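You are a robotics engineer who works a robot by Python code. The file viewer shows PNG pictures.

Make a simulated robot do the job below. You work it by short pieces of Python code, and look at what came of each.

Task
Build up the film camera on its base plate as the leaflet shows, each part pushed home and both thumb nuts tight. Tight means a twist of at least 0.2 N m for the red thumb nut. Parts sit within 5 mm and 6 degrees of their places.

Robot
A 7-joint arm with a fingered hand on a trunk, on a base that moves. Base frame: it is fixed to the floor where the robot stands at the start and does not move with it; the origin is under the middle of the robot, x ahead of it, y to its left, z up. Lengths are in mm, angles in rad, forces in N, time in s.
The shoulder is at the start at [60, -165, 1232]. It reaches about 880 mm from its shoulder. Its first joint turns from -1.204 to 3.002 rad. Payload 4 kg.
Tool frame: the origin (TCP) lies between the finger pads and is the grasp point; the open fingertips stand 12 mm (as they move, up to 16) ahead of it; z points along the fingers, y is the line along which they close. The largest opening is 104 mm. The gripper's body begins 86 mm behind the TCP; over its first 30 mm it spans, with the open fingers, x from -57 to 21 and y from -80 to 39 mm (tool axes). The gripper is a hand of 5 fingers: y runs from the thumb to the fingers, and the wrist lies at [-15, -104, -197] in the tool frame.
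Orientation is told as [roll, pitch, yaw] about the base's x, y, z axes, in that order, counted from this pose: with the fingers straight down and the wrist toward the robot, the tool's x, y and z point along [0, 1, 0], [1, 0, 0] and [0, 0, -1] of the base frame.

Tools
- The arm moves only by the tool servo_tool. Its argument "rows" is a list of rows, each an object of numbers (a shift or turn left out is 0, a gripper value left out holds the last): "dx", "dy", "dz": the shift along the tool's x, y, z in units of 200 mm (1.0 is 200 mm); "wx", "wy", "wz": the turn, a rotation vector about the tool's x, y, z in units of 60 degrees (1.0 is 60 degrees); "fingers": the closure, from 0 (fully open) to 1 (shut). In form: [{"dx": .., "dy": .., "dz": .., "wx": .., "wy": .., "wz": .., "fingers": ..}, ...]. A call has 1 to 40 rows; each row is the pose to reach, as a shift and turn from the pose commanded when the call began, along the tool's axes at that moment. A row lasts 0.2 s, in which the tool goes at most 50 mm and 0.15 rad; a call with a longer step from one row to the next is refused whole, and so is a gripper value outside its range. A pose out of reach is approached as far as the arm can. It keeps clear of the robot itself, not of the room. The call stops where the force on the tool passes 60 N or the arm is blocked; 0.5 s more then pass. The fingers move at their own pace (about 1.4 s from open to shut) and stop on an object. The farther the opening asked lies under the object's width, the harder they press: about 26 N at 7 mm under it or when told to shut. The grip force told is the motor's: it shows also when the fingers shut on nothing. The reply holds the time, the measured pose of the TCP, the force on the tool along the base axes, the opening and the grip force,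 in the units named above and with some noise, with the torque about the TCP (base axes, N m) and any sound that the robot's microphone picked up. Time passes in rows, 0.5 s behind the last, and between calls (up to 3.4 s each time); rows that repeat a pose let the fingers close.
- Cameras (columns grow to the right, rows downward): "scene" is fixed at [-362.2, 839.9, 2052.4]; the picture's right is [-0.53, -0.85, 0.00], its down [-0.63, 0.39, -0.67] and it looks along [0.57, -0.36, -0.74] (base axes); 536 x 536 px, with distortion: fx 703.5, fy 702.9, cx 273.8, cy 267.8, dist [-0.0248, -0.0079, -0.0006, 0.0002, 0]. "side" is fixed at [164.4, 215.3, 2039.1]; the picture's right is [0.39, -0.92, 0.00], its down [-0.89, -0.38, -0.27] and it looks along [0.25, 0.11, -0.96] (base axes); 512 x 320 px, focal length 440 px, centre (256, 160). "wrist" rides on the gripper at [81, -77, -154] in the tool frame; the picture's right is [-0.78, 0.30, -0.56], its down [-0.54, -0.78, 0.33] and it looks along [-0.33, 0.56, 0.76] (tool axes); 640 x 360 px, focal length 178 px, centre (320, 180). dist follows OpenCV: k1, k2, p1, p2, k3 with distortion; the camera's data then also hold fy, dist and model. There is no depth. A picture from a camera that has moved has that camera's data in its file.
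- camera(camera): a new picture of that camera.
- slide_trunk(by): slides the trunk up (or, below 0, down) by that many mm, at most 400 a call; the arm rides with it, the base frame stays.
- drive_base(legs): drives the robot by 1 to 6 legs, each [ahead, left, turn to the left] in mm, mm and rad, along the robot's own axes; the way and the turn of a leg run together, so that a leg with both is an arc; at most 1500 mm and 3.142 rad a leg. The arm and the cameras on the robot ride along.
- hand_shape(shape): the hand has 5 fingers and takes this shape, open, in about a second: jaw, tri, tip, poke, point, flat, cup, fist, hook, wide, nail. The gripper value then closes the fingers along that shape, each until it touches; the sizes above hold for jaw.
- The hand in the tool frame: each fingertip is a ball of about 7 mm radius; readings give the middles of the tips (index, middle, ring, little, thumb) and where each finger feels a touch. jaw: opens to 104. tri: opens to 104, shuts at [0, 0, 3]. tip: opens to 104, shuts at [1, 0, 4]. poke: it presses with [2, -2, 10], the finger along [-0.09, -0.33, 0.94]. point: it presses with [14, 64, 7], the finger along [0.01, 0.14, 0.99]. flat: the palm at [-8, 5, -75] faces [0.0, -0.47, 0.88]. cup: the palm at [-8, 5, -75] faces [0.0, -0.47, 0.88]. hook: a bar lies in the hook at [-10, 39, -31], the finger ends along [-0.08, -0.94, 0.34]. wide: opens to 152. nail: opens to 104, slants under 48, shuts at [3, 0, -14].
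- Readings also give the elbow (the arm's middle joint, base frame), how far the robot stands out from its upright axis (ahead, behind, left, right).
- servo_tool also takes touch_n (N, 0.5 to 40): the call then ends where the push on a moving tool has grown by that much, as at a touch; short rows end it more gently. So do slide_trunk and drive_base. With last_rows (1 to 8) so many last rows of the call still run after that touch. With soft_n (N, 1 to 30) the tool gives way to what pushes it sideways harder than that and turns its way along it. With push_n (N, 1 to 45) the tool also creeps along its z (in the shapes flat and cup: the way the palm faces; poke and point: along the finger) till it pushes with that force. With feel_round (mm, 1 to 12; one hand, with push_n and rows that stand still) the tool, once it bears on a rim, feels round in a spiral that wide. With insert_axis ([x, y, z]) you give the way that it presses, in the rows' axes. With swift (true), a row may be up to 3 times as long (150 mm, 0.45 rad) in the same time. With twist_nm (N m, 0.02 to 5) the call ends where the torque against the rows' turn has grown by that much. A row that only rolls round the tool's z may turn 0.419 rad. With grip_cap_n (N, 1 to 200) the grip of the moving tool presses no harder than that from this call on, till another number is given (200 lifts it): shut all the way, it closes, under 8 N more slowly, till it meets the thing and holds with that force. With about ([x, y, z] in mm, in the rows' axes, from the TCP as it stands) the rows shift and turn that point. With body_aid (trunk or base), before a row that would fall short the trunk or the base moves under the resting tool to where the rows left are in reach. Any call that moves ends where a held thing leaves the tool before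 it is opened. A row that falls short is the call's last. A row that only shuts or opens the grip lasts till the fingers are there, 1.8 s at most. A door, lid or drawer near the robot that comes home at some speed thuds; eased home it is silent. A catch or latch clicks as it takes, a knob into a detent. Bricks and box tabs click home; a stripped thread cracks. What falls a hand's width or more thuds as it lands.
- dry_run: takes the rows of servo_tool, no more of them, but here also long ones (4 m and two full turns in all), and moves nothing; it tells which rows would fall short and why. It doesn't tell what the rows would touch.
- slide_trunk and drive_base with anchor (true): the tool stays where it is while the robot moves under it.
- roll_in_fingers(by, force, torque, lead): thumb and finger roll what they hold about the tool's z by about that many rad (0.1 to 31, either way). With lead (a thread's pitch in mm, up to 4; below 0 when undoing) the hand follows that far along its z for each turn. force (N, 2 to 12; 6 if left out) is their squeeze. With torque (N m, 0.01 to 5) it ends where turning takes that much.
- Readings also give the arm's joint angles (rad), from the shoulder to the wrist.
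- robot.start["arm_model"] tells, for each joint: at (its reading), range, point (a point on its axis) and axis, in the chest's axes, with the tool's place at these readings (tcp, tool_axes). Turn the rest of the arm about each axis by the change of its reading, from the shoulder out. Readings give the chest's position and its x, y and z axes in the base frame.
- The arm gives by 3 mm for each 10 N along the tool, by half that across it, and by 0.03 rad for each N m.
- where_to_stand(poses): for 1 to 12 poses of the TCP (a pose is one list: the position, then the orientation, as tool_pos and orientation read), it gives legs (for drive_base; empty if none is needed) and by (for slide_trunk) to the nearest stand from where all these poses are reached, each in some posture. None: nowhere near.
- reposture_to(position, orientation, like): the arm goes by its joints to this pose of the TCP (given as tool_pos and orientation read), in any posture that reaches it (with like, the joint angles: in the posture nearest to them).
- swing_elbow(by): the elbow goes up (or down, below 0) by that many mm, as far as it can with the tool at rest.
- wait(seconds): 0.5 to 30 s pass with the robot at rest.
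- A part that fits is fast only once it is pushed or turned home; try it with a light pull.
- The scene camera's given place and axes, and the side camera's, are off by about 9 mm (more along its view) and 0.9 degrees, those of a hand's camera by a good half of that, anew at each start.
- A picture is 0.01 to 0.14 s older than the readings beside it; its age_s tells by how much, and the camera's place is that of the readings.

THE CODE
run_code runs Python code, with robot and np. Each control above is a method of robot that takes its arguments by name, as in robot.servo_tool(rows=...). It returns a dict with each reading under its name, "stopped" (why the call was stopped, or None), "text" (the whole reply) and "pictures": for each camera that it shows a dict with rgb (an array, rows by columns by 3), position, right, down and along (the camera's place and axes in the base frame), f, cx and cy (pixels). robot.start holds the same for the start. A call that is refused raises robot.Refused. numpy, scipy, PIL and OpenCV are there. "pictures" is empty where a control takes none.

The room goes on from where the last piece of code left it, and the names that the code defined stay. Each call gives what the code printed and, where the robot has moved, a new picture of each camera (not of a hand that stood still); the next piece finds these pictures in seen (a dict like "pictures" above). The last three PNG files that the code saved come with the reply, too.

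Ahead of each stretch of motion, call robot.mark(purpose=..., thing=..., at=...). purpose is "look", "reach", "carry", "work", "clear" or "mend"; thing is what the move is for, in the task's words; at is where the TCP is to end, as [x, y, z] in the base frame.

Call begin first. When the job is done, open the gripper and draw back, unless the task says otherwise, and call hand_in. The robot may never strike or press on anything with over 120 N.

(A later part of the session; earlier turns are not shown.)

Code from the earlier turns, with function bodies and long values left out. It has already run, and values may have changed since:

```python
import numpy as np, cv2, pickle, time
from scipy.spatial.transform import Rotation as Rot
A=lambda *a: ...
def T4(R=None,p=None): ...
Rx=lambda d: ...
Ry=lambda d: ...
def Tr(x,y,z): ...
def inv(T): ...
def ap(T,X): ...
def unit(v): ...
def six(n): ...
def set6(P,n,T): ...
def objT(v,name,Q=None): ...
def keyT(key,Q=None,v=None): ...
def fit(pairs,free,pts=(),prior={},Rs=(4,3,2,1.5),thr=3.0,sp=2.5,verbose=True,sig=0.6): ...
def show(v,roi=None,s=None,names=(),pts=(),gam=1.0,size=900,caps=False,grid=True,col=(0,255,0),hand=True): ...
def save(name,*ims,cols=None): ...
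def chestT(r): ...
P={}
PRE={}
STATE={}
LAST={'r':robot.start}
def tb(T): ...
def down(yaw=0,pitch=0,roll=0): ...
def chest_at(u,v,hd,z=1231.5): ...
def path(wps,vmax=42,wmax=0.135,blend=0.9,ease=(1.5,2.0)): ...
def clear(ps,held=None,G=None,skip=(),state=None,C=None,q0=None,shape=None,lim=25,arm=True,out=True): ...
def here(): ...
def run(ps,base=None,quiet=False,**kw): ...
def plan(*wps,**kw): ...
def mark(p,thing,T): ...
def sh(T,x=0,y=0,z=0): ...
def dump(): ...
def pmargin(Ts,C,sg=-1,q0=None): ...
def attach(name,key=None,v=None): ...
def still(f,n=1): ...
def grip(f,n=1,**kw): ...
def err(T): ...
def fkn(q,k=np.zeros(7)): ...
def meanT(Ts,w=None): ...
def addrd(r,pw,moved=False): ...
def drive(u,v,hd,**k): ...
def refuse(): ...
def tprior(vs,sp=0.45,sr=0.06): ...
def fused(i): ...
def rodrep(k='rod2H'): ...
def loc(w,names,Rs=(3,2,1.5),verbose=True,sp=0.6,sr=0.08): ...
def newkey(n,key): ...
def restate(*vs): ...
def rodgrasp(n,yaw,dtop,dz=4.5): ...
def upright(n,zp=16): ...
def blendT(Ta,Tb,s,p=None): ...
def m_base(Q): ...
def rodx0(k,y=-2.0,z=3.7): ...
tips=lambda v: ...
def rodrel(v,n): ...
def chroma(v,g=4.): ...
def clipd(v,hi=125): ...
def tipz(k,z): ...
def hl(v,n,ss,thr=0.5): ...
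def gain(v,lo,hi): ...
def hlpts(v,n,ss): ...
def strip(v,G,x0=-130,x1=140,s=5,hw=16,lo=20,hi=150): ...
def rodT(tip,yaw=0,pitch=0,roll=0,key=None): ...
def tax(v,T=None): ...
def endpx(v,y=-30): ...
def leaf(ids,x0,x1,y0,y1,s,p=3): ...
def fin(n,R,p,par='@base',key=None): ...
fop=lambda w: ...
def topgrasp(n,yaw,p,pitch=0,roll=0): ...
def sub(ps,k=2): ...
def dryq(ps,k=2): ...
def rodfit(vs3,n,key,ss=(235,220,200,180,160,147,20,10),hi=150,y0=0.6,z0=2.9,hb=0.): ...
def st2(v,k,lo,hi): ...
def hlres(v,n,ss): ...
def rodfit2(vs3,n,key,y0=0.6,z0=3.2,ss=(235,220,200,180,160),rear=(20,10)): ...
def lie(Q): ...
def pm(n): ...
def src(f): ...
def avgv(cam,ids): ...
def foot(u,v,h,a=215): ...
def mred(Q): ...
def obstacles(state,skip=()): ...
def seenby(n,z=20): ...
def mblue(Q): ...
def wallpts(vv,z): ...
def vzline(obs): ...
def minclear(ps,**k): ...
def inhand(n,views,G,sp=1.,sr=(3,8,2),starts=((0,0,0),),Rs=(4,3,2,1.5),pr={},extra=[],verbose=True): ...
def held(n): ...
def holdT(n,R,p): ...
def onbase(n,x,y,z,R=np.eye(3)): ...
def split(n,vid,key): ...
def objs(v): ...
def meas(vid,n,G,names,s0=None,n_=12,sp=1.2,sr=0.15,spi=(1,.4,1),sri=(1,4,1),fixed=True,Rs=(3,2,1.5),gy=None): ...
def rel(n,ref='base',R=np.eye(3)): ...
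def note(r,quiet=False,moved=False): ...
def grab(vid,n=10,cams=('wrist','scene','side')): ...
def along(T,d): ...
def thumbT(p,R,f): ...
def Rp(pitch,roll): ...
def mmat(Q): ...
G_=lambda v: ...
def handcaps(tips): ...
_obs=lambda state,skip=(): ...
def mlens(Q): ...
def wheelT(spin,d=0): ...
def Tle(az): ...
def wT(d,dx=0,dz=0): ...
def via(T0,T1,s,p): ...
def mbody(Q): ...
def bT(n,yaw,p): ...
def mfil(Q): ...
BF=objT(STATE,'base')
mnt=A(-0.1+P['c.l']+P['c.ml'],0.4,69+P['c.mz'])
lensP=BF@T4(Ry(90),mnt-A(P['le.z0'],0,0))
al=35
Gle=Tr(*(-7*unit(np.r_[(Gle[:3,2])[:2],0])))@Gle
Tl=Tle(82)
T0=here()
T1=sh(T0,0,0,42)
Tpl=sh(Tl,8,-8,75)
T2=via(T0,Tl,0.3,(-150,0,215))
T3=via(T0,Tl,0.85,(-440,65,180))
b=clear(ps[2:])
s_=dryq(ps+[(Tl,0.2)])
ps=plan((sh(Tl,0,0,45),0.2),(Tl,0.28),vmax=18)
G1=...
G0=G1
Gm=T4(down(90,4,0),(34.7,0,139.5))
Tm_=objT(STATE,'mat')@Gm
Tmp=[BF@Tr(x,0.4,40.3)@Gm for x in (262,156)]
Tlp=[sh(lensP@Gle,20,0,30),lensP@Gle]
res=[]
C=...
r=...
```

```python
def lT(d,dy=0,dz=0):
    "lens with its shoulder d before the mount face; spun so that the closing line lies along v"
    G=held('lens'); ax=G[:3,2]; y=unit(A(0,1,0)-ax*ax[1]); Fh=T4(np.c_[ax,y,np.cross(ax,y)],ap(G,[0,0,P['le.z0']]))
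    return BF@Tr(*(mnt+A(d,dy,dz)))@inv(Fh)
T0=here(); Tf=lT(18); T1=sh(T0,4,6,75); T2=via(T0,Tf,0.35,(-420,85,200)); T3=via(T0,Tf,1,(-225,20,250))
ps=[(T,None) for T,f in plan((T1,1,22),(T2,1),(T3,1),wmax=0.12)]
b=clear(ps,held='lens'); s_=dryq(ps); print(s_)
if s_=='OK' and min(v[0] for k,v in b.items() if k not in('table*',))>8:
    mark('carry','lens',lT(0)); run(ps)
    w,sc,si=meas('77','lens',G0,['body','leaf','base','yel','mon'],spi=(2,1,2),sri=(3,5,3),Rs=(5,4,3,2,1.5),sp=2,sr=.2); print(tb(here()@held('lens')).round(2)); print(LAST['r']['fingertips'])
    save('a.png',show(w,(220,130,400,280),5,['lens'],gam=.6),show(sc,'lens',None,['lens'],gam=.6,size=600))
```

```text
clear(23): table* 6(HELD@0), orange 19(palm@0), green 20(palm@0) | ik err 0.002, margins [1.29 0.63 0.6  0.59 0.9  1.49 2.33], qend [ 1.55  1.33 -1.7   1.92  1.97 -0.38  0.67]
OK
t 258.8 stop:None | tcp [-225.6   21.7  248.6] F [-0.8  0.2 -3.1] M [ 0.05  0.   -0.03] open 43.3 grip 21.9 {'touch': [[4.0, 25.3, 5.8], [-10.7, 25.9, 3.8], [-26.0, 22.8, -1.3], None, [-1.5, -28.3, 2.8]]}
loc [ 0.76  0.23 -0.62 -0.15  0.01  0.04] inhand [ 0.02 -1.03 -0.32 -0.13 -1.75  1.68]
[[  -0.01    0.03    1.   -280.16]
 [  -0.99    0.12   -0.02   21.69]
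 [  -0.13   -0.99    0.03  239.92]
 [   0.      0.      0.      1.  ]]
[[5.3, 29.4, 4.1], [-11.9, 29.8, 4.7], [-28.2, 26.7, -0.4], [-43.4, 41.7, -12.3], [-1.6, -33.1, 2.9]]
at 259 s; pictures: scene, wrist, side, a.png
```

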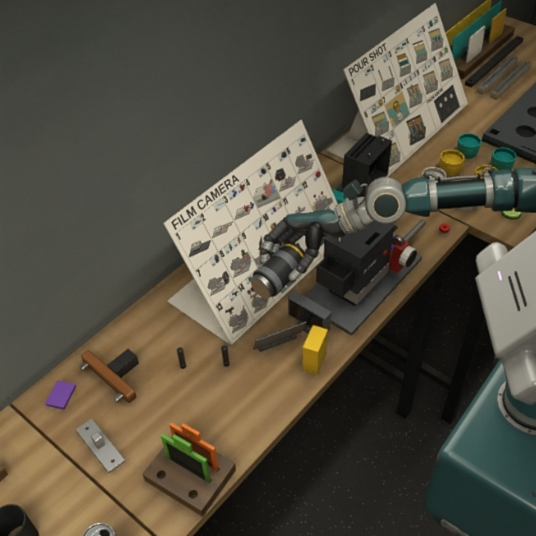

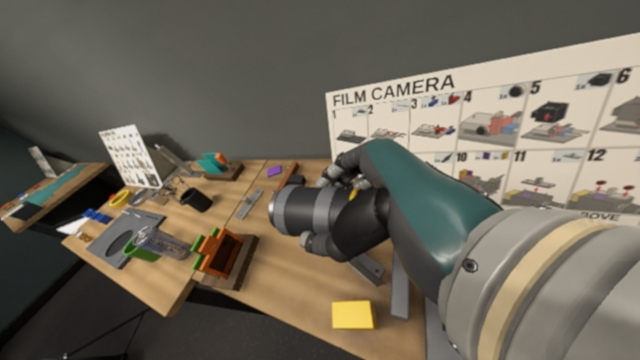

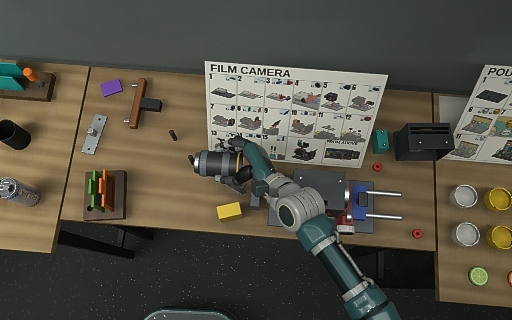

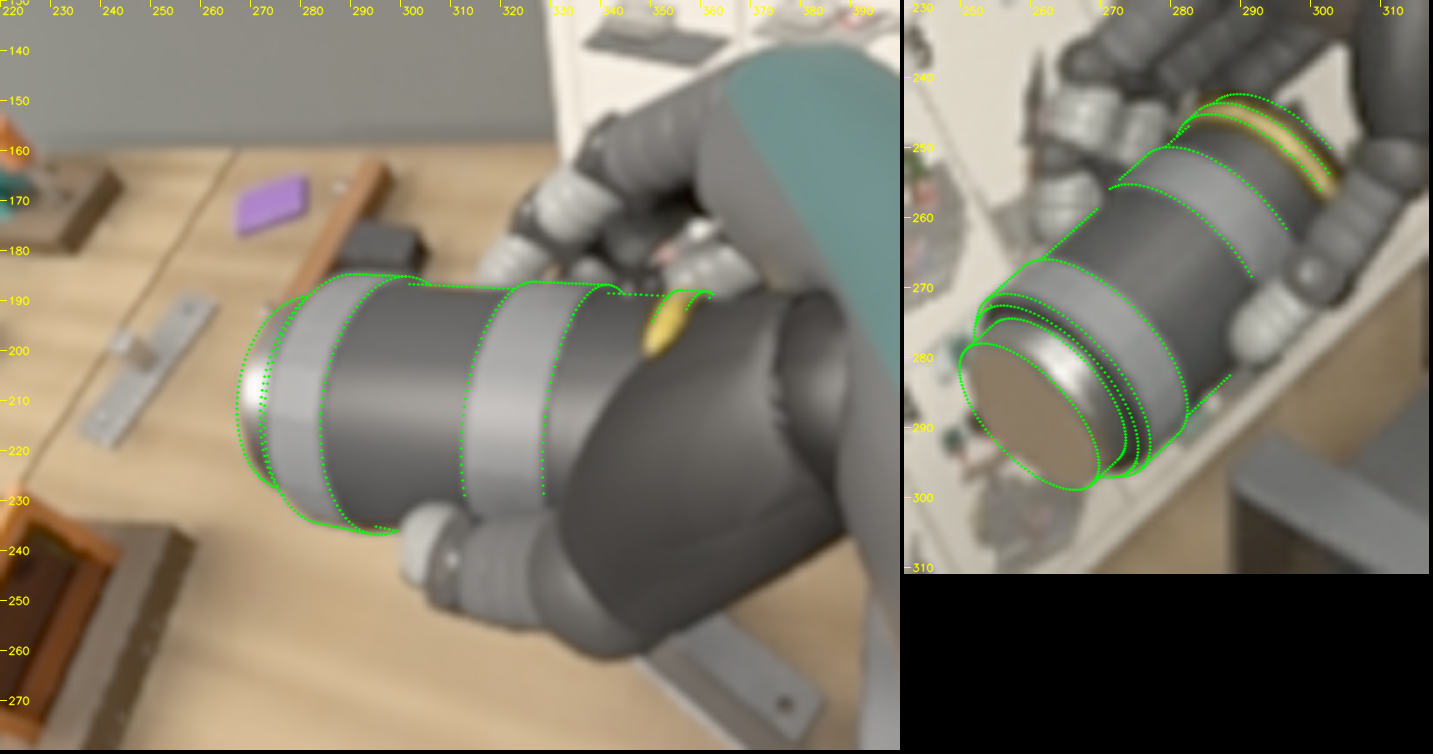

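```python
drive(10,-548,92)
w,sc,si=grab('78',8); BL=['base','leaf','red','body','wheel','blue','rod2']; loc(w,BL,Rs=(6,4,3,2,1.5),sp=4,sr=.4)
ps=[(T,None) for T,f in plan((lT(34,0,45),1),(lT(17,0,2),1,16))]
b=clear(ps,held='lens'); s_=dryq(ps+[(lT(0),None)]); print(s_)
if s_=='OK':
    run(ps); w,sc,si=meas('79','lens',G0,BL,spi=(1,.7,1),sri=(2,3,2))
    def lrel():
        D=inv(BF)@here()@held('lens'); print('lens end',ap(D,[0,0,0])-mnt,'axis deg',np.degrees(D[1:3,2]))
    lrel()
    save('a.png',show(w,(200,120,400,300),5,['lens']+BL,gam=.6))
    save('b.png',show(sc,(340,160,440,260),7,['lens','body'],gam=.6),show(si,(320,160,400,230),8,['lens','body'],gam=.6))
```

```text
t 262.0 stop:None | tcp [150.6   4.8 247.7] F [-0.3  0.4 -2.7] M [-0.01  0.    0.  ] open 43.8 grip 22.1 {'touch': [[4.1, 25.3, 4.8], [-11.3, 26.6, 2.3], [-26.1, 22.1, -1.8], None, [-0.5, -29.3, 3.9]]}
stand [  12.2 -546.8   92.2 1262. ]
loc [ 1.21  0.55  0.27 -0.06 -0.08 -0.01]
clear(7): body* 6(HELD@6), blue* 7(HELD@6), red* 10(HELD@6), blue 22(ring@6) | ik err 0.001, margins [1.47 1.25 0.89 0.6  0.68 1.65 2.36], qend [ 1.21  1.24 -1.62  1.85  2.18 -0.18  0.3 ]
OK
t 264.5 stop:None | tcp [134.8  -2.2 149.6] F [ 0.  -0.2 -4.2] M [-0.01 -0.03  0.  ] open 43.3 grip 22.4 {'touch': [[5.4, 25.2, 4.3], [-11.1, 26.1, 3.6], [-25.9, 21.8, -1.2], None, [-1.5, -29.3, 2.1]]}
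loc [ 0.29 -0.07 -0.33 -0.02 -0.05 -0.02] inhand [ 0.1  -1.08  0.44  0.04 -2.68  1.66]
lens end [ 8.19 -0.    2.16] axis deg [-0.07  1.15]
at 265 s; pictures: scene, wrist, side, a.png, b.png
```

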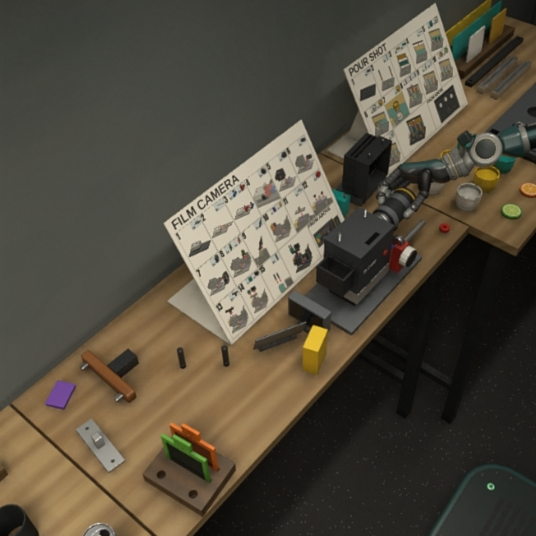

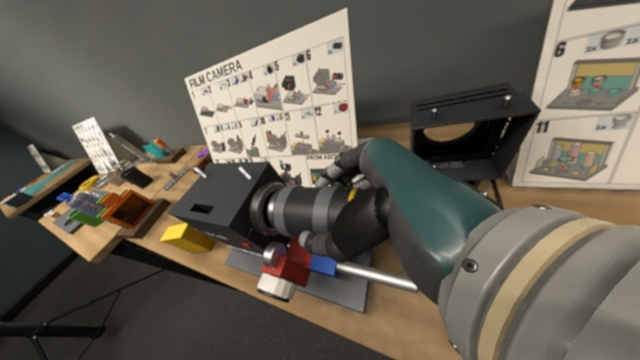

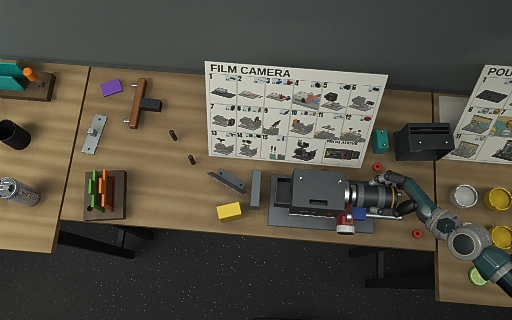

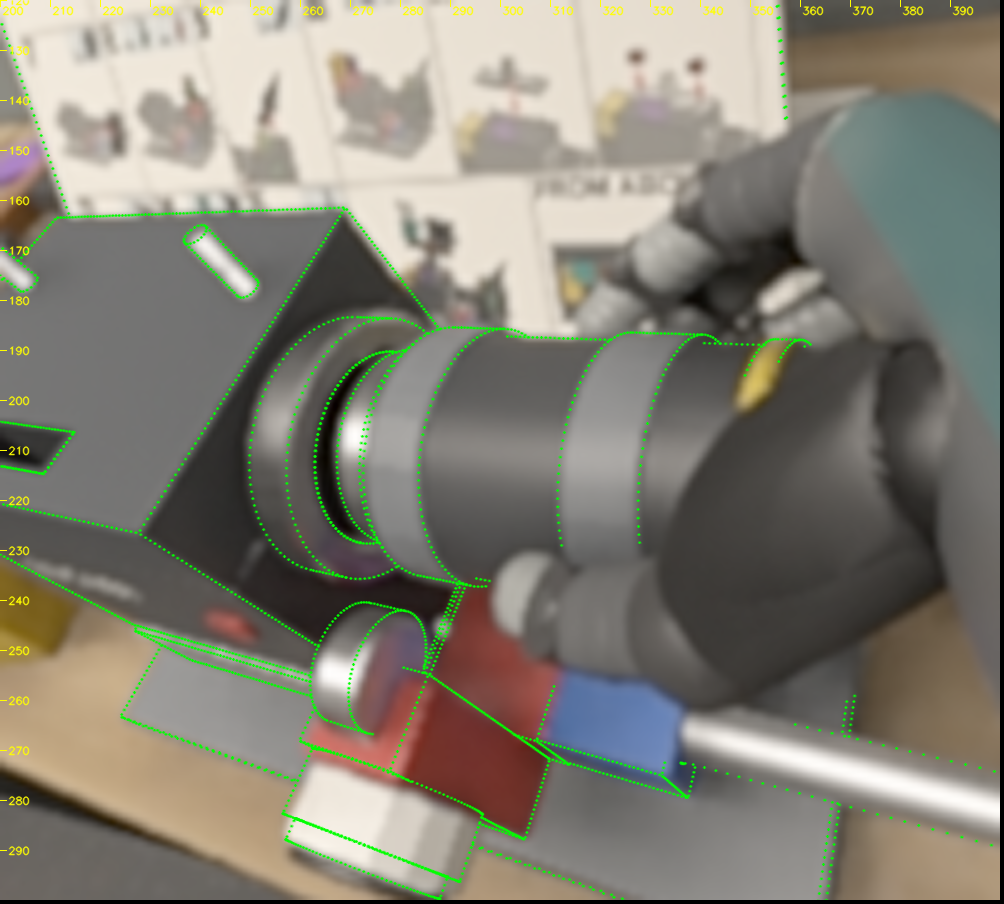

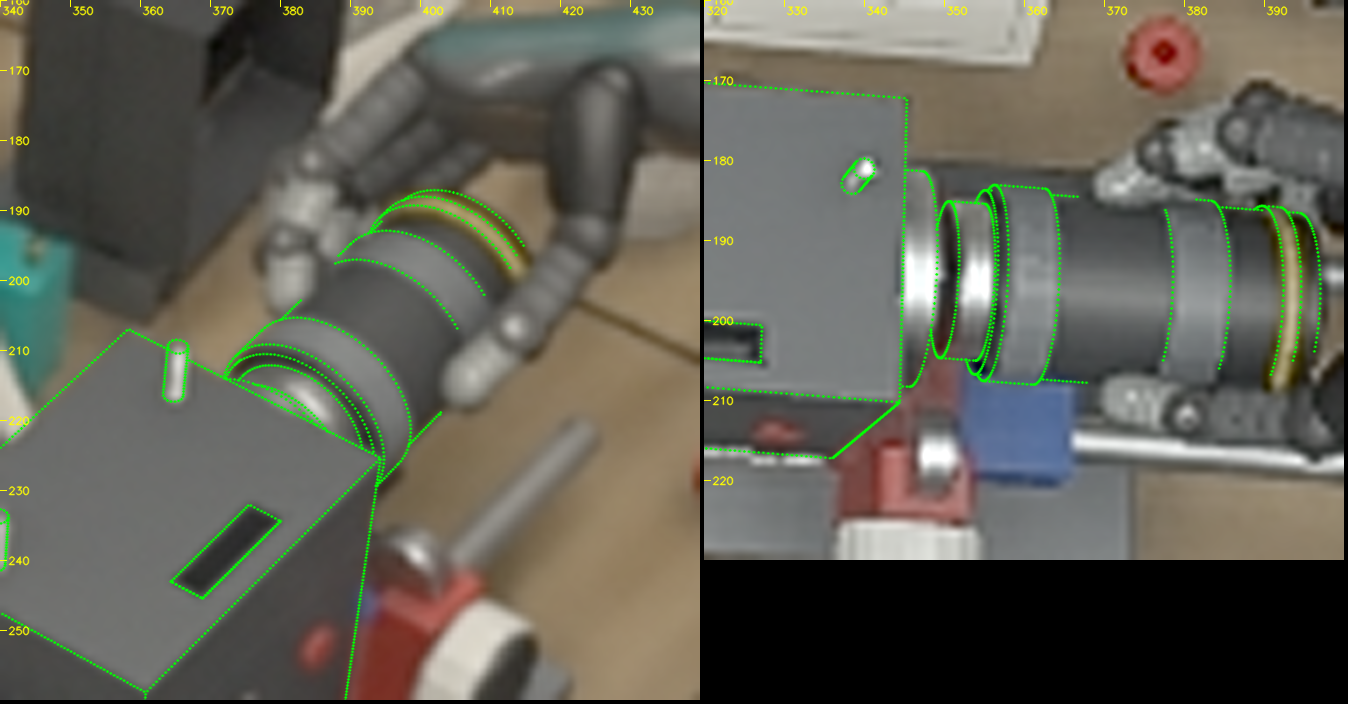

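```python
mark('work','lens',lT(0))
ps=[(lT(d,0,z),None) for d,z in ((16.5,0.8),(14.5,0),(13,0),(11.5,0),(10,0),(8.5,0),(7,0),(5,0),(3,0),(1.5,0),(0,0),(-1.5,0),(-3,0),(-4.5,0))]
r=run(ps,touch_n=6); lrel()
```

```text
t 268.0 stop:stopped in row 14: the force on the tool changed by as much as was asked; the commanded pose now lies on the row's line, as far along as the tool got | tcp [117.2  -2.9 146.2] F [ 3.   1.2 -2.1] M [ 0.06 -0.01 -0.07] open 43.9 grip 22.1 {'touch': [[5.3, 24.7, 4.5], [-11.0, 26.0, 3.5], [-25.4, 22.1, -1.2], None, [-0.9, -29.1, 3.5]], 'heard': 'snap', 'stopped in row 14': "the force on the tool changed by as much as was asked; the commanded pose now lies on the row's line, as far along as the tool got"}
lens end [-10.48  -0.58   0.47] axis deg [ 0.28 -0.22]
at 268 s; pictures: scene, wrist, side
```

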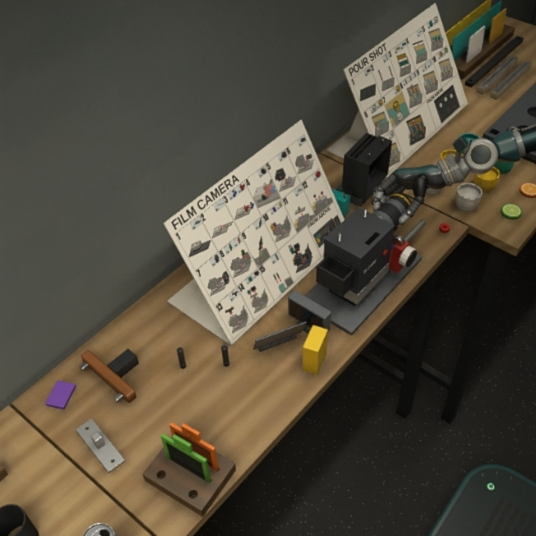

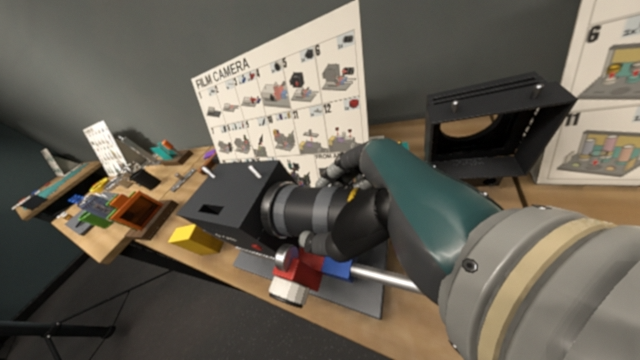

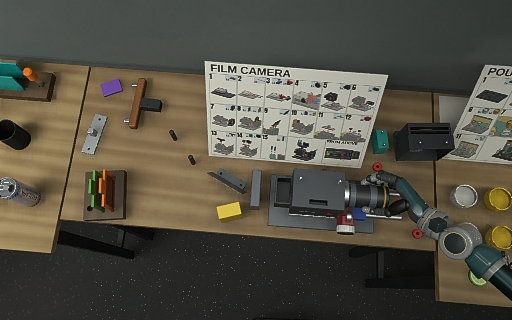

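```python
fin('lens',Ry(90),mnt-A(P['le.z0'],0,0)); dump()
Gm=T4(down(90,3,0),(34.7,0,138.3)); Tm_=objT(STATE,'mat')@Gm; Tpm=sh(Tm_,0,0,48)
T0=here(); T1=sh(T0,8,0,48); T2=via(T0,Tm_,0.7,(225,85,215))
ps=[(T0,0.25)]+path([(T0,0.22),(T1,0.2,20),(T2,0.1),(Tpm,0.0,30)])
b=clear(ps); s_=dryq(ps+[(Tm_,0.2)]); print(s_); clear([(Tm_,0.2)],shape='tri',arm=False)
if s_=='OK' and min(v[0] for k,v in b.items() if k not in('lens',))>8:
    mark('reach','matte box',Tm_); run(ps); note(robot.hand_shape(shape='tri')); LAST['f']=0
    w,sc,si=grab('80',10); loc(w,['mat','leaf','leaf2','nut1','rod1','rod2'],Rs=(4,3,2,1.5),sp=2,sr=.25); err(Tm_)
    save('a.png',show(gain(w,0,170),None,2,['mat','leaf','leaf2','nut1','rod1','rod2','teal'],gam=.8))
```

```text
clear(14): lens 10(mid@0) | ik err 0.002, margins [1.05 1.26 0.44 0.61 0.68 1.33 2.27], qend [ 1.87  0.85 -2.12  1.34  1.48 -0.67  0.56]
OK
clear(1): mat 5(idx@0)
Traceback (most recent call last):
  File "code164", line 6, in <module>
    if s_=='OK' and min(v[0] for k,v in b.items() if k not in('lens',))>8:
                    ~~~^^^^^^^^^^^^^^^^^^^^^^^^^^^^^^^^^^^^^^^^^^^^^^^^
ValueError: min() iterable argument is empty
at 268 s; pictures: scene, wrist, side
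```

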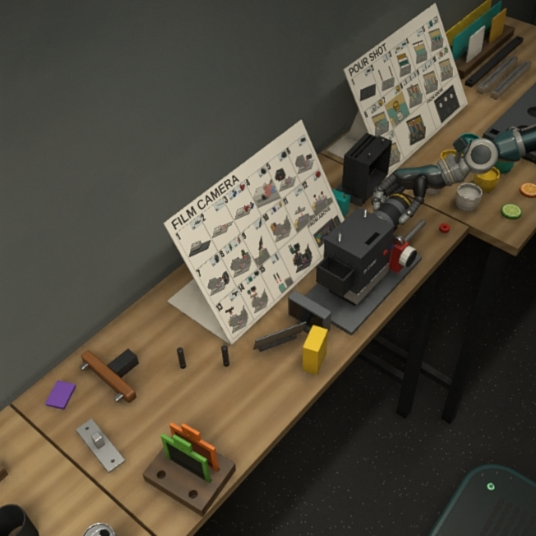

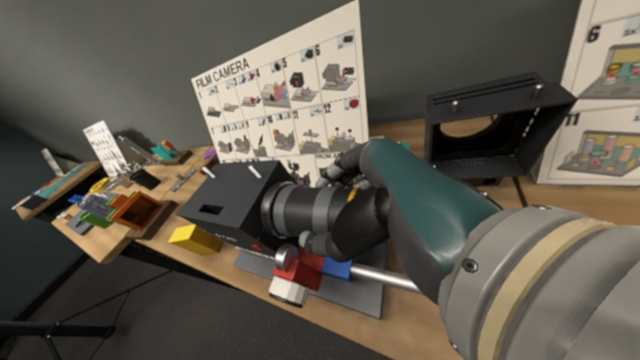

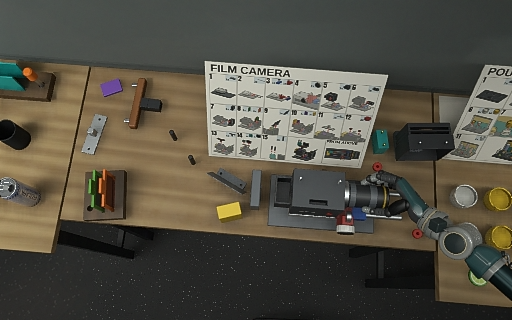

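```python
def okc(b,skip=(),lim=8): return min([v[0] for k,v in b.items() if k not in skip]+[99])>lim
mark('reach','matte box',Tm_); run(ps); note(robot.hand_shape(shape='tri')); LAST['f']=0
w,sc,si=grab('80',10); loc(w,['mat','leaf','leaf2','nut1','rod1','rod2'],Rs=(4,3,2,1.5),sp=2,sr=.25); err(Tm_)
save('a.png',show(gain(w,0,170),None,2,['mat','leaf','leaf2','nut1','rod1','rod2','teal','lens'],gam=.8))
```

```text
t 273.0 stop:None | tcp [274.5 159.5 184.3] F [ 0.1  1.  -0.1] M [-0.02  0.02  0.04] open 104.1 grip 0.1 
t 273.9 stop:None | tcp [274.4 159.6 184.3] F [ 0.5 -0.4  0.5] M [ 0.03 -0.02 -0.01] open 102.3 grip 0.0 
loc [-0.53  0.42  0.24  0.1  -0.   -0.25]
err tool axes [ -0.48   3.09 -45.7 ] [-0.22  0.27 -0.24]
at 274 s; pictures: scene, wrist, side, a.png
```

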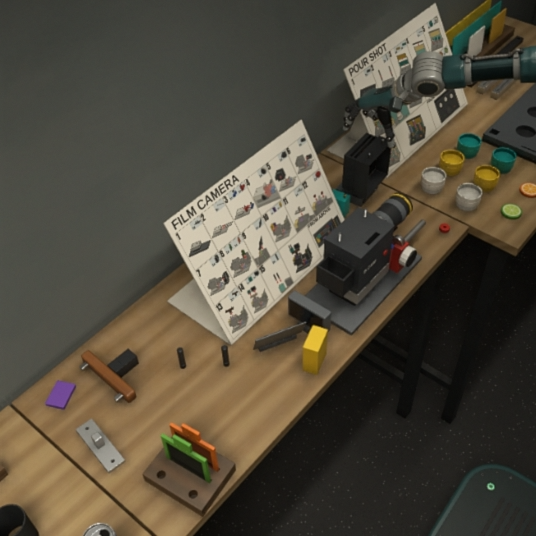

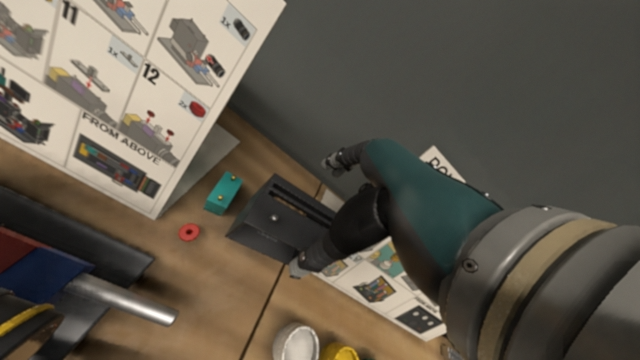

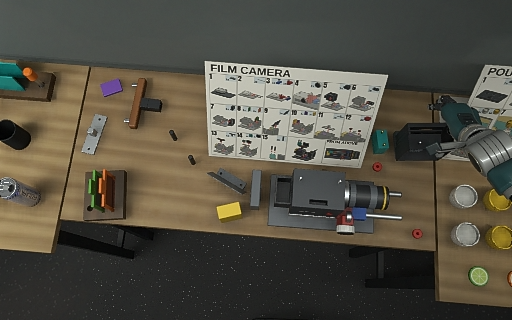

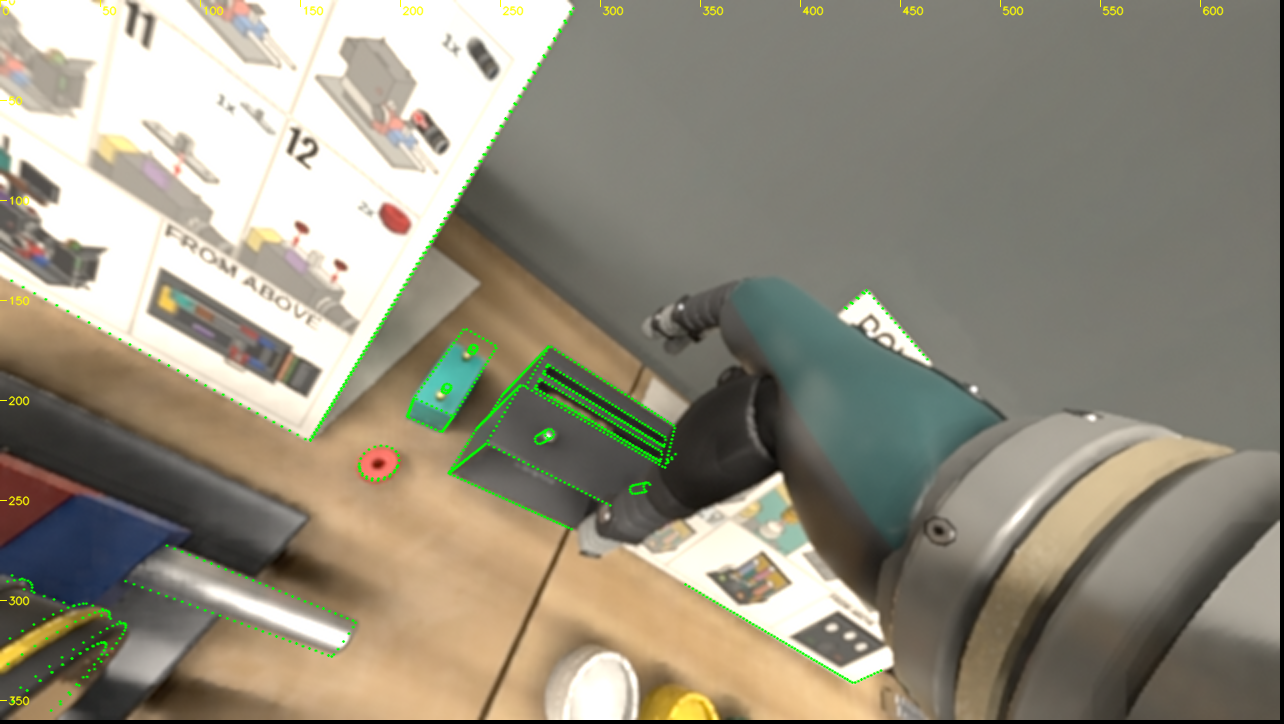

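```python
ps=plan((Tm_,0.16),vmax=16); r=run(ps,touch_n=4); err(Tm_)
if not r['stopped']:
    grip(1,4,grip_cap_n=24); print(LAST['r']['fingertips'])
    w,sc,si=grab('81',12); loc(w,['leaf','leaf2','nut1','rod1'],sp=1.2,sr=.15); attach('mat'); restate(w,sc,si); G0=held('mat')
    G1=inhand('mat',[G_(w),G_(sc),G_(si)],G0,sp=(1.5,1.5,1),sr=(1.5,1,1.5)); print(tb(here()@G1).round(2))
    save('a.png',show(G_(w),(200,130,400,300),5,['mat'],gam=.8))
```

```text
t 276.3 stop:None | tcp [274.5 158.1 139.5] F [0.2 0.3 0.1] M [-0.04  0.    0.02] open 88.1 grip 0.1 
err tool axes [ 0.05 -1.2  -1.28] [ 0.33 -0.06 -0.33]
t 278.4 stop:None | tcp [274.8 157.4 135.3] F [ 0.6 -1.9  0.3] M [0.04 0.01 0.05] open 40.3 grip 24.0 {'mean force': [0.18, 0.15, 0.06], 'touch': [[8.9, 25.2, -4.0], [-9.0, 23.5, -0.5], None, [-34.0, -8.6, -47.4], [0.9, -29.0, -46.8]]}
[[8.1, 26.5, 2.3], [-9.0, 27.0, 2.2], [-24.2, -6.4, -61.1], [-35.5, -8.5, -66.6], [1.4, -13.4, -1.1]]
loc [-0.81  0.88 -1.33  0.05  0.06 -0.29]
inhand [-0.99  4.48 -0.31  5.06 -1.93  0.34] sd [0.21 0.24 0.35 0.16 0.18 0.19] score 266
[[  0.07   1.    -0.04 278.1 ]
 [ -0.99   0.08   0.09 186.69]
 [  0.09   0.03   1.    -2.06]
 [  0.     0.     0.     1.  ]]
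at 278 s; pictures: scene, wrist, side, a.png
```

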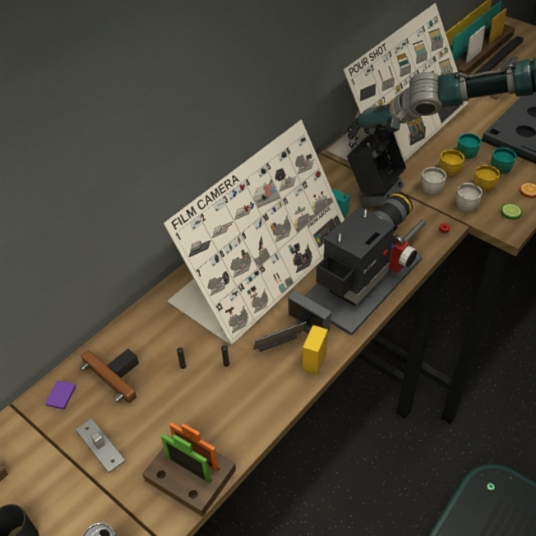

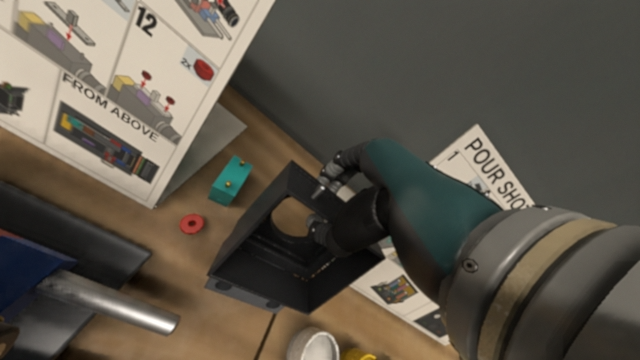

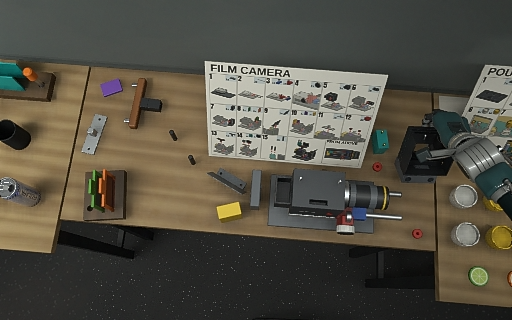

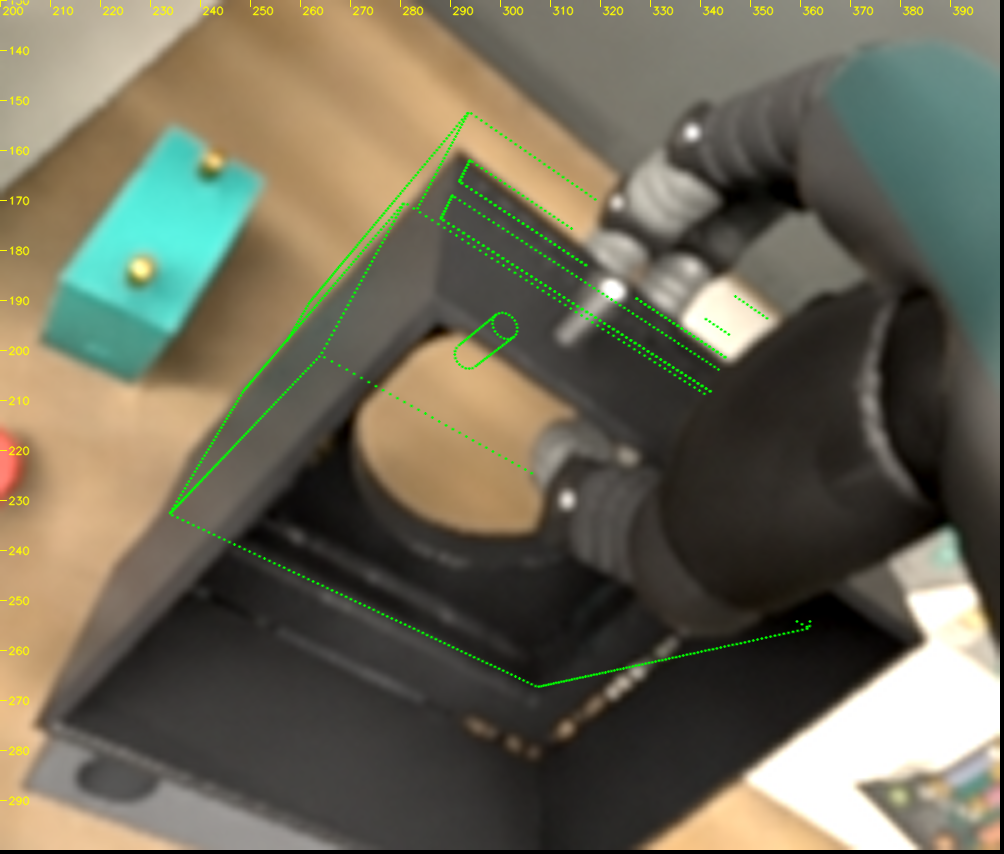

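```python
Tt=here(); M0=keyT('mat0')
pts=[(w,'mat',A(0,-P['m.wy'],P['m.z1']),A(291.5,160.3),1),(w,'mat',A(P['m.L'],-P['m.hy'],P['m.h0']),A(206.8,275.5),1),(w,'mat',A(P['m.px'],-P['m.py'],P['m.h1']+14),A(322.3,187.8),1),(w,'mat',A(P['m.c1'],-30,12),A(223.5,286),1),(w,'mat',A(P['m.L'],P['m.hy'],P['m.h1']),A(385,259),2),(w,'mat',A(P['m.L'],P['m.hy'],P['m.h0']),A(310,313),2)]
set6(P,'matH',T4(Rx(30)))
pr={k:(P[k],40) for k in six('matH')}
fit([],six('matH'),pts=pts,prior=pr,Rs=(5,5,5))
fit([(G_(v),['mat']) for v in (w,sc,si)],six('matH'),prior={k:(P[k],5) for k in six('matH')},Rs=(5,4,3,2,1.5),sp=2)
Tn=tb(Tt@held('mat')); print(Tn.round(2),Rot.from_matrix((tb(M0)[:3,:3].T@Tn[:3,:3])).as_euler('xyz',degrees=True))
cs=np.array([[x,y,0] for x in(P['m.c0'],P['m.c1']) for y in(-45,45)]); print(ap(Tn,cs),ap(tb(M0),cs))
print('contacts in box frame',ap(inv(held('mat')),[c for c in LAST['r']['touch'] if c]))
save('a.png',show(G_(w),(190,130,400,320),5,['mat'],gam=.8))
save('b.png',show(G_(sc),(320,90,430,215),7,['mat']),show(G_(si),(385,100,490,195),7,['mat']))
```

```text
n 12 med|e| 0.43 matH.x=-2.57(0.75) matH.y=-6.81(0.88) matH.z=-17.07(1.69) matH.rx=32.25(0.76) matH.ry=4.28(0.63) matH.rz=-0.50(0.71)
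n 1351 med|e| 0.29 matH.x=-2.14(0.08) matH.y=-6.26(0.10) matH.z=-17.97(0.16) matH.rx=33.18(0.08) matH.ry=4.06(0.07) matH.rz=0.18(0.07)
[[  0.09   1.     0.02 271.55]
 [ -0.83   0.06   0.55 105.66]
 [  0.55  -0.06   0.83  20.47]
 [  0.     0.     0.     1.  ]] [ -4.41 -33.17   1.35]
[[224.94 119.8   12.21]
 [314.57 125.49   6.42]
 [231.47  58.14  52.73]
 [321.1   63.83  46.94]] [[225.1  210.56   0.  ]
 [314.8  217.93   0.  ]
 [231.16 136.74   0.  ]
 [320.86 144.11   0.  ]]
contacts in box frame [[  2.43 -10.54 143.4 ]
 [  2.02   7.58 140.77]
 [ 55.94  30.44 161.38]
 [ 71.56  -3.79 146.59]]
at 278 s; pictures: a.png, b.png
```

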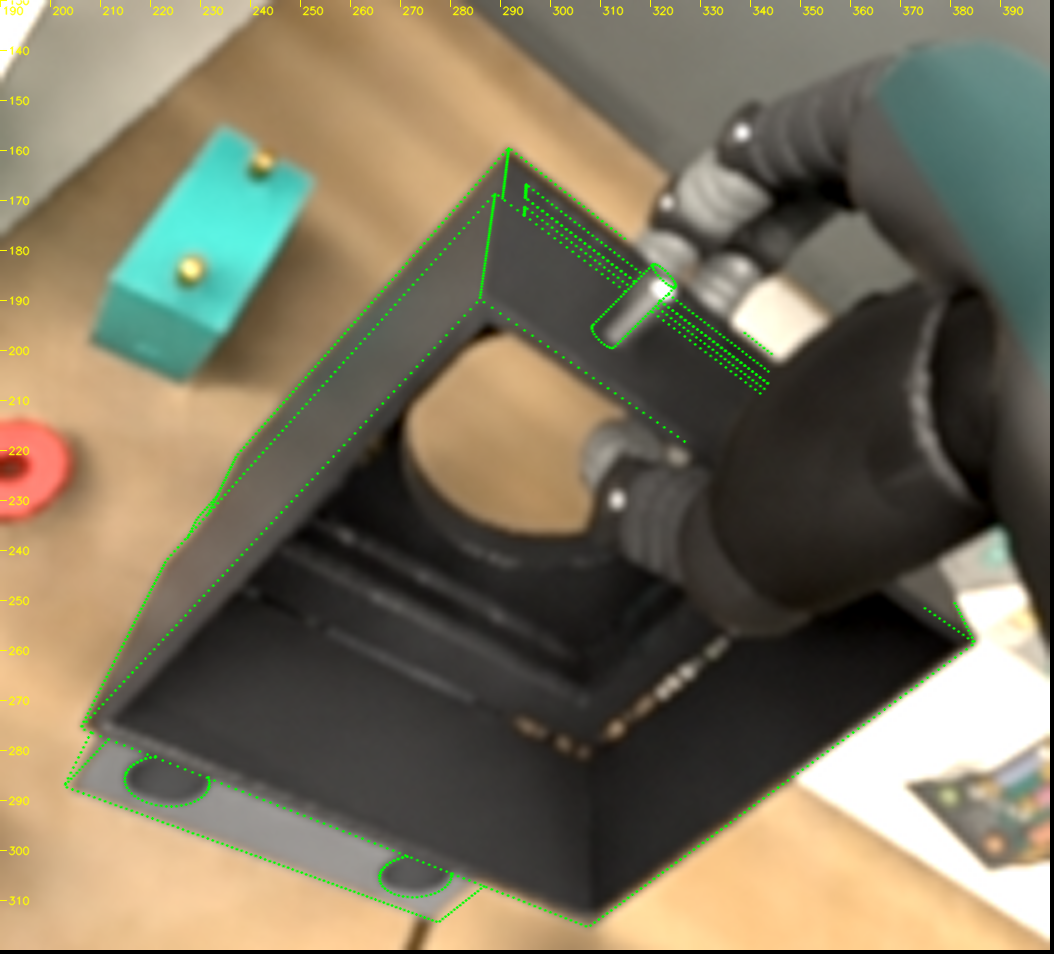

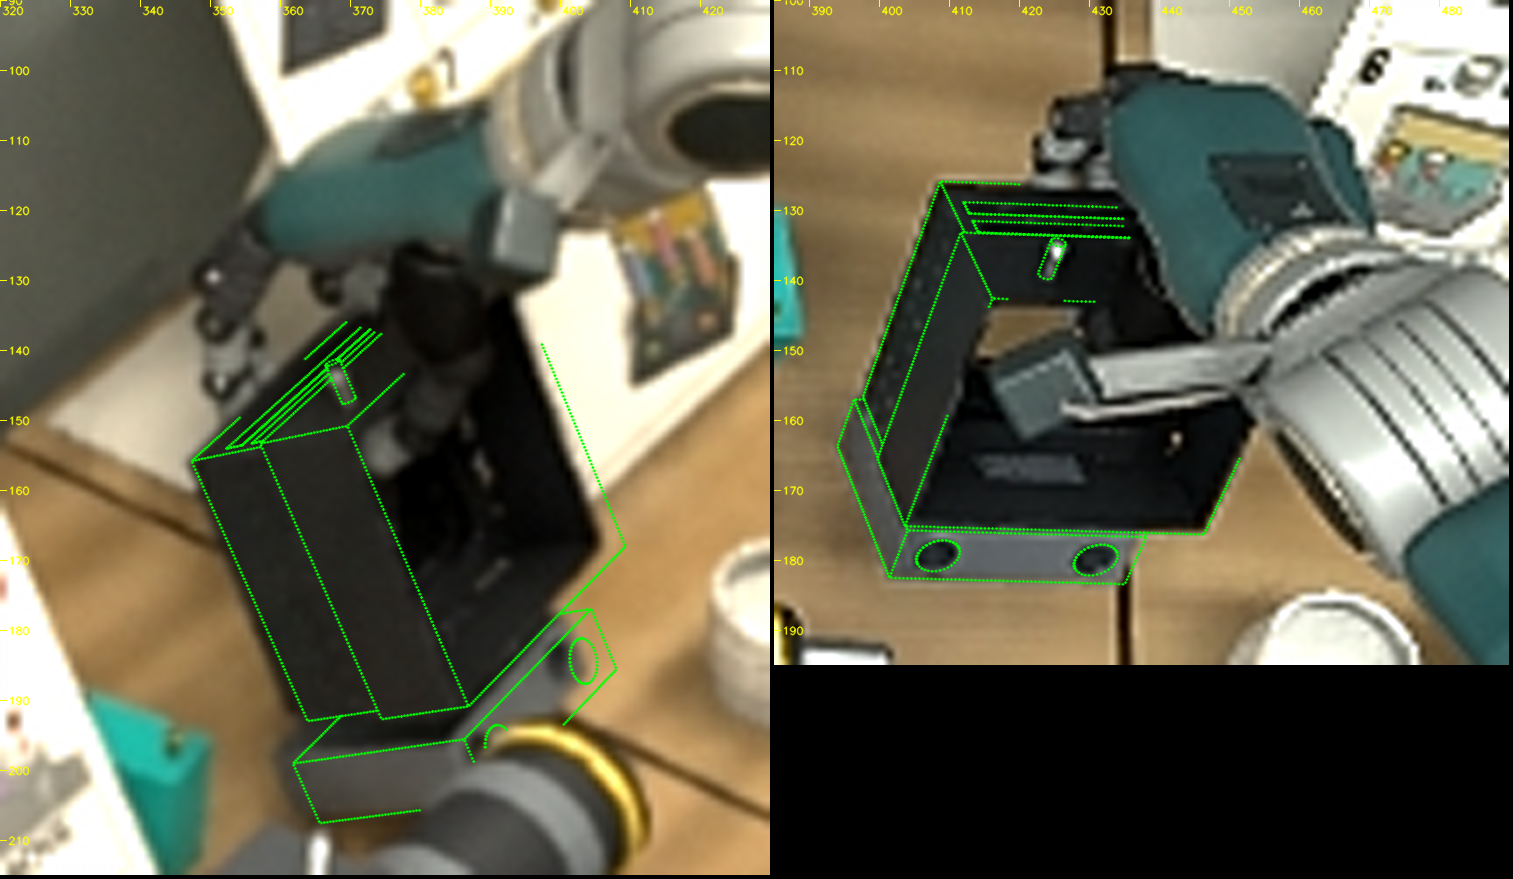

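```python
for c in('scene','side','wrist'):
    r=robot.camera(camera=c); print(c,{k:v for k,v in r.items() if k not in('pictures','text')},r['pictures'][c].get('age_s'))
w2,sc2,si2=grab('82',12)
print([float(np.abs(a['img'].astype(float)-b['img'].astype(float)).max()) for a,b in((w,w2),(sc,sc2),(si,si2))])
fit([(G_(sc2),['mat']),(G_(w2),['mat']),(G_(si2),['mat'])],six('matH'),prior={k:(P[k],5) for k in six('matH')},Rs=(6,5,4,3,2,1.5),sp=2)
Tn=tb(Tt@held('mat')); print(ap(Tn,cs))
save('a.png',show(G_(w2),(190,130,400,320),5,['mat'],gam=.8))
save('b.png',show(G_(sc2),(320,90,430,215),7,['mat']),show(G_(si2),(385,100,490,195),7,['mat']))
```

```text
scene {'stopped': None, 'taken': ''} 0.046
side {'stopped': None, 'taken': ''} 0.028
wrist {'stopped': None, 'taken': ''} 0.026
[7.75, 3.5, 3.5]
n 1355 med|e| 0.30 matH.x=-2.18(0.08) matH.y=-6.02(0.10) matH.z=-18.12(0.16) matH.rx=33.32(0.08) matH.ry=4.10(0.06) matH.rz=0.17(0.07)
[[224.89 119.66  12.47]
 [314.52 125.34   6.62]
 [231.44  58.11  53.15]
 [321.07  63.79  47.3 ]]
at 278 s; pictures: a.png, b.png
```

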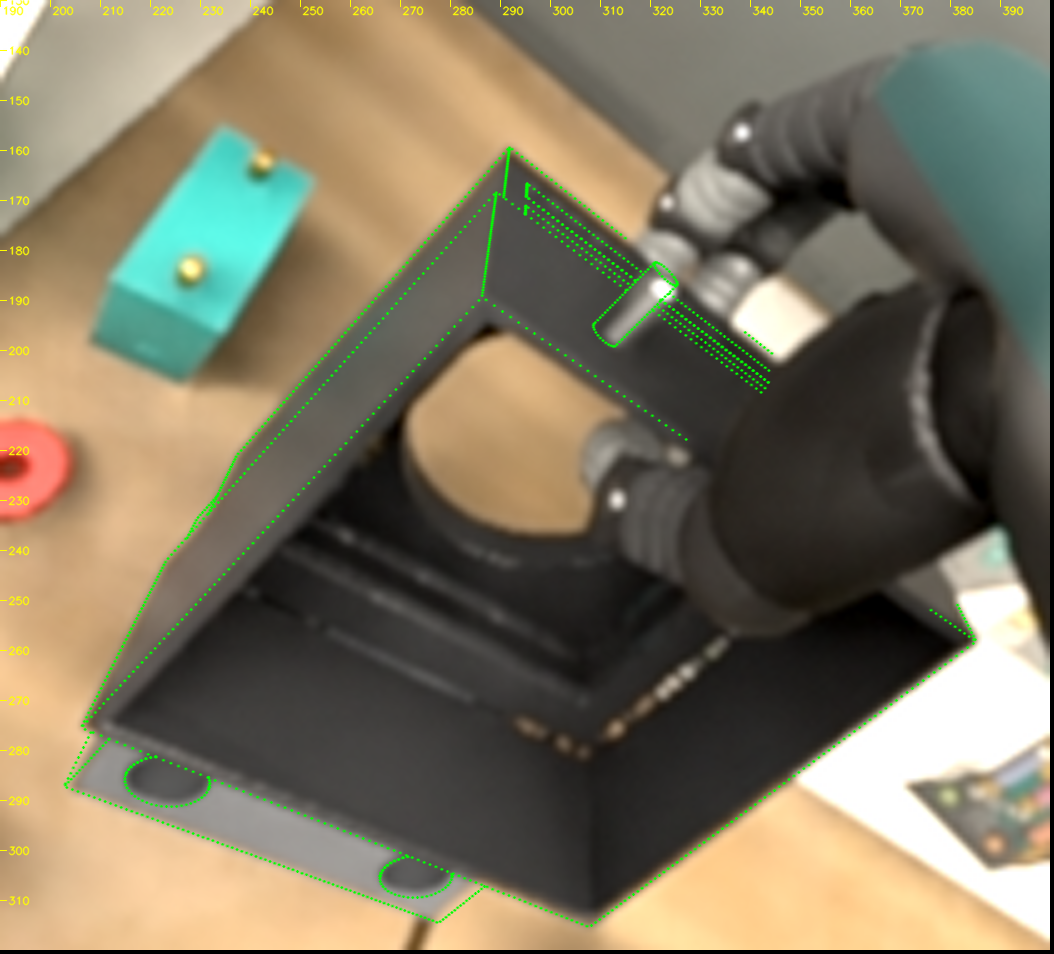

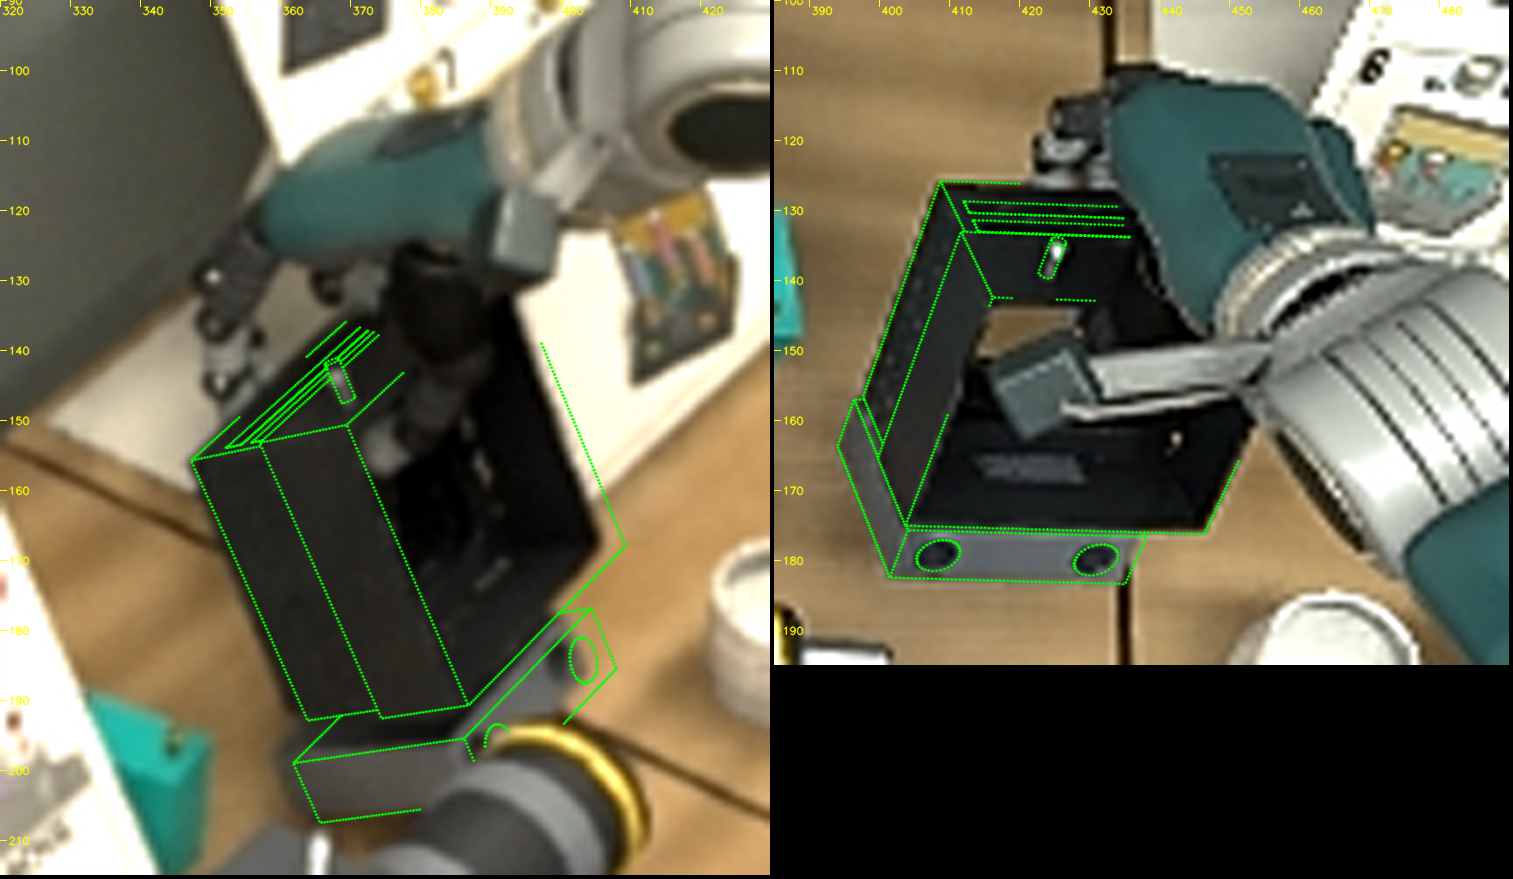

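```python
mark('mend','matte box',here())
r=note(robot.wait(seconds=0.5)); print(r['fingertips'])
w,sc,si=grab('83',12)
save('a.png',show(G_(w),(150,100,420,360),4,gam=.8))
save('b.png',show(G_(sc),(310,90,450,225),6),show(G_(si),(370,90,500,215),6))
```

```text
t 278.9 stop:None | tcp [274.5 158.6 139. ] F [-0.6 -0.2  0. ] M [ 0.17 -0.07 -0.01] open 26.3 grip 18.2 {'mean force': [-0.21, -0.19, 0.05], 'touch': [[8.1, 20.7, -4.5], [-8.6, 15.8, -1.6], None, [-34.9, -8.9, -49.9], [2.1, -25.1, -59.0]]}
[[8.3, 19.1, 3.1], [-8.5, 18.3, 0.7], [-24.8, -6.9, -64.4], [-36.0, -6.8, -69.7], [2.3, -6.3, -2.0]]
at 279 s; pictures: scene, wrist, side, a.png, b.png
```

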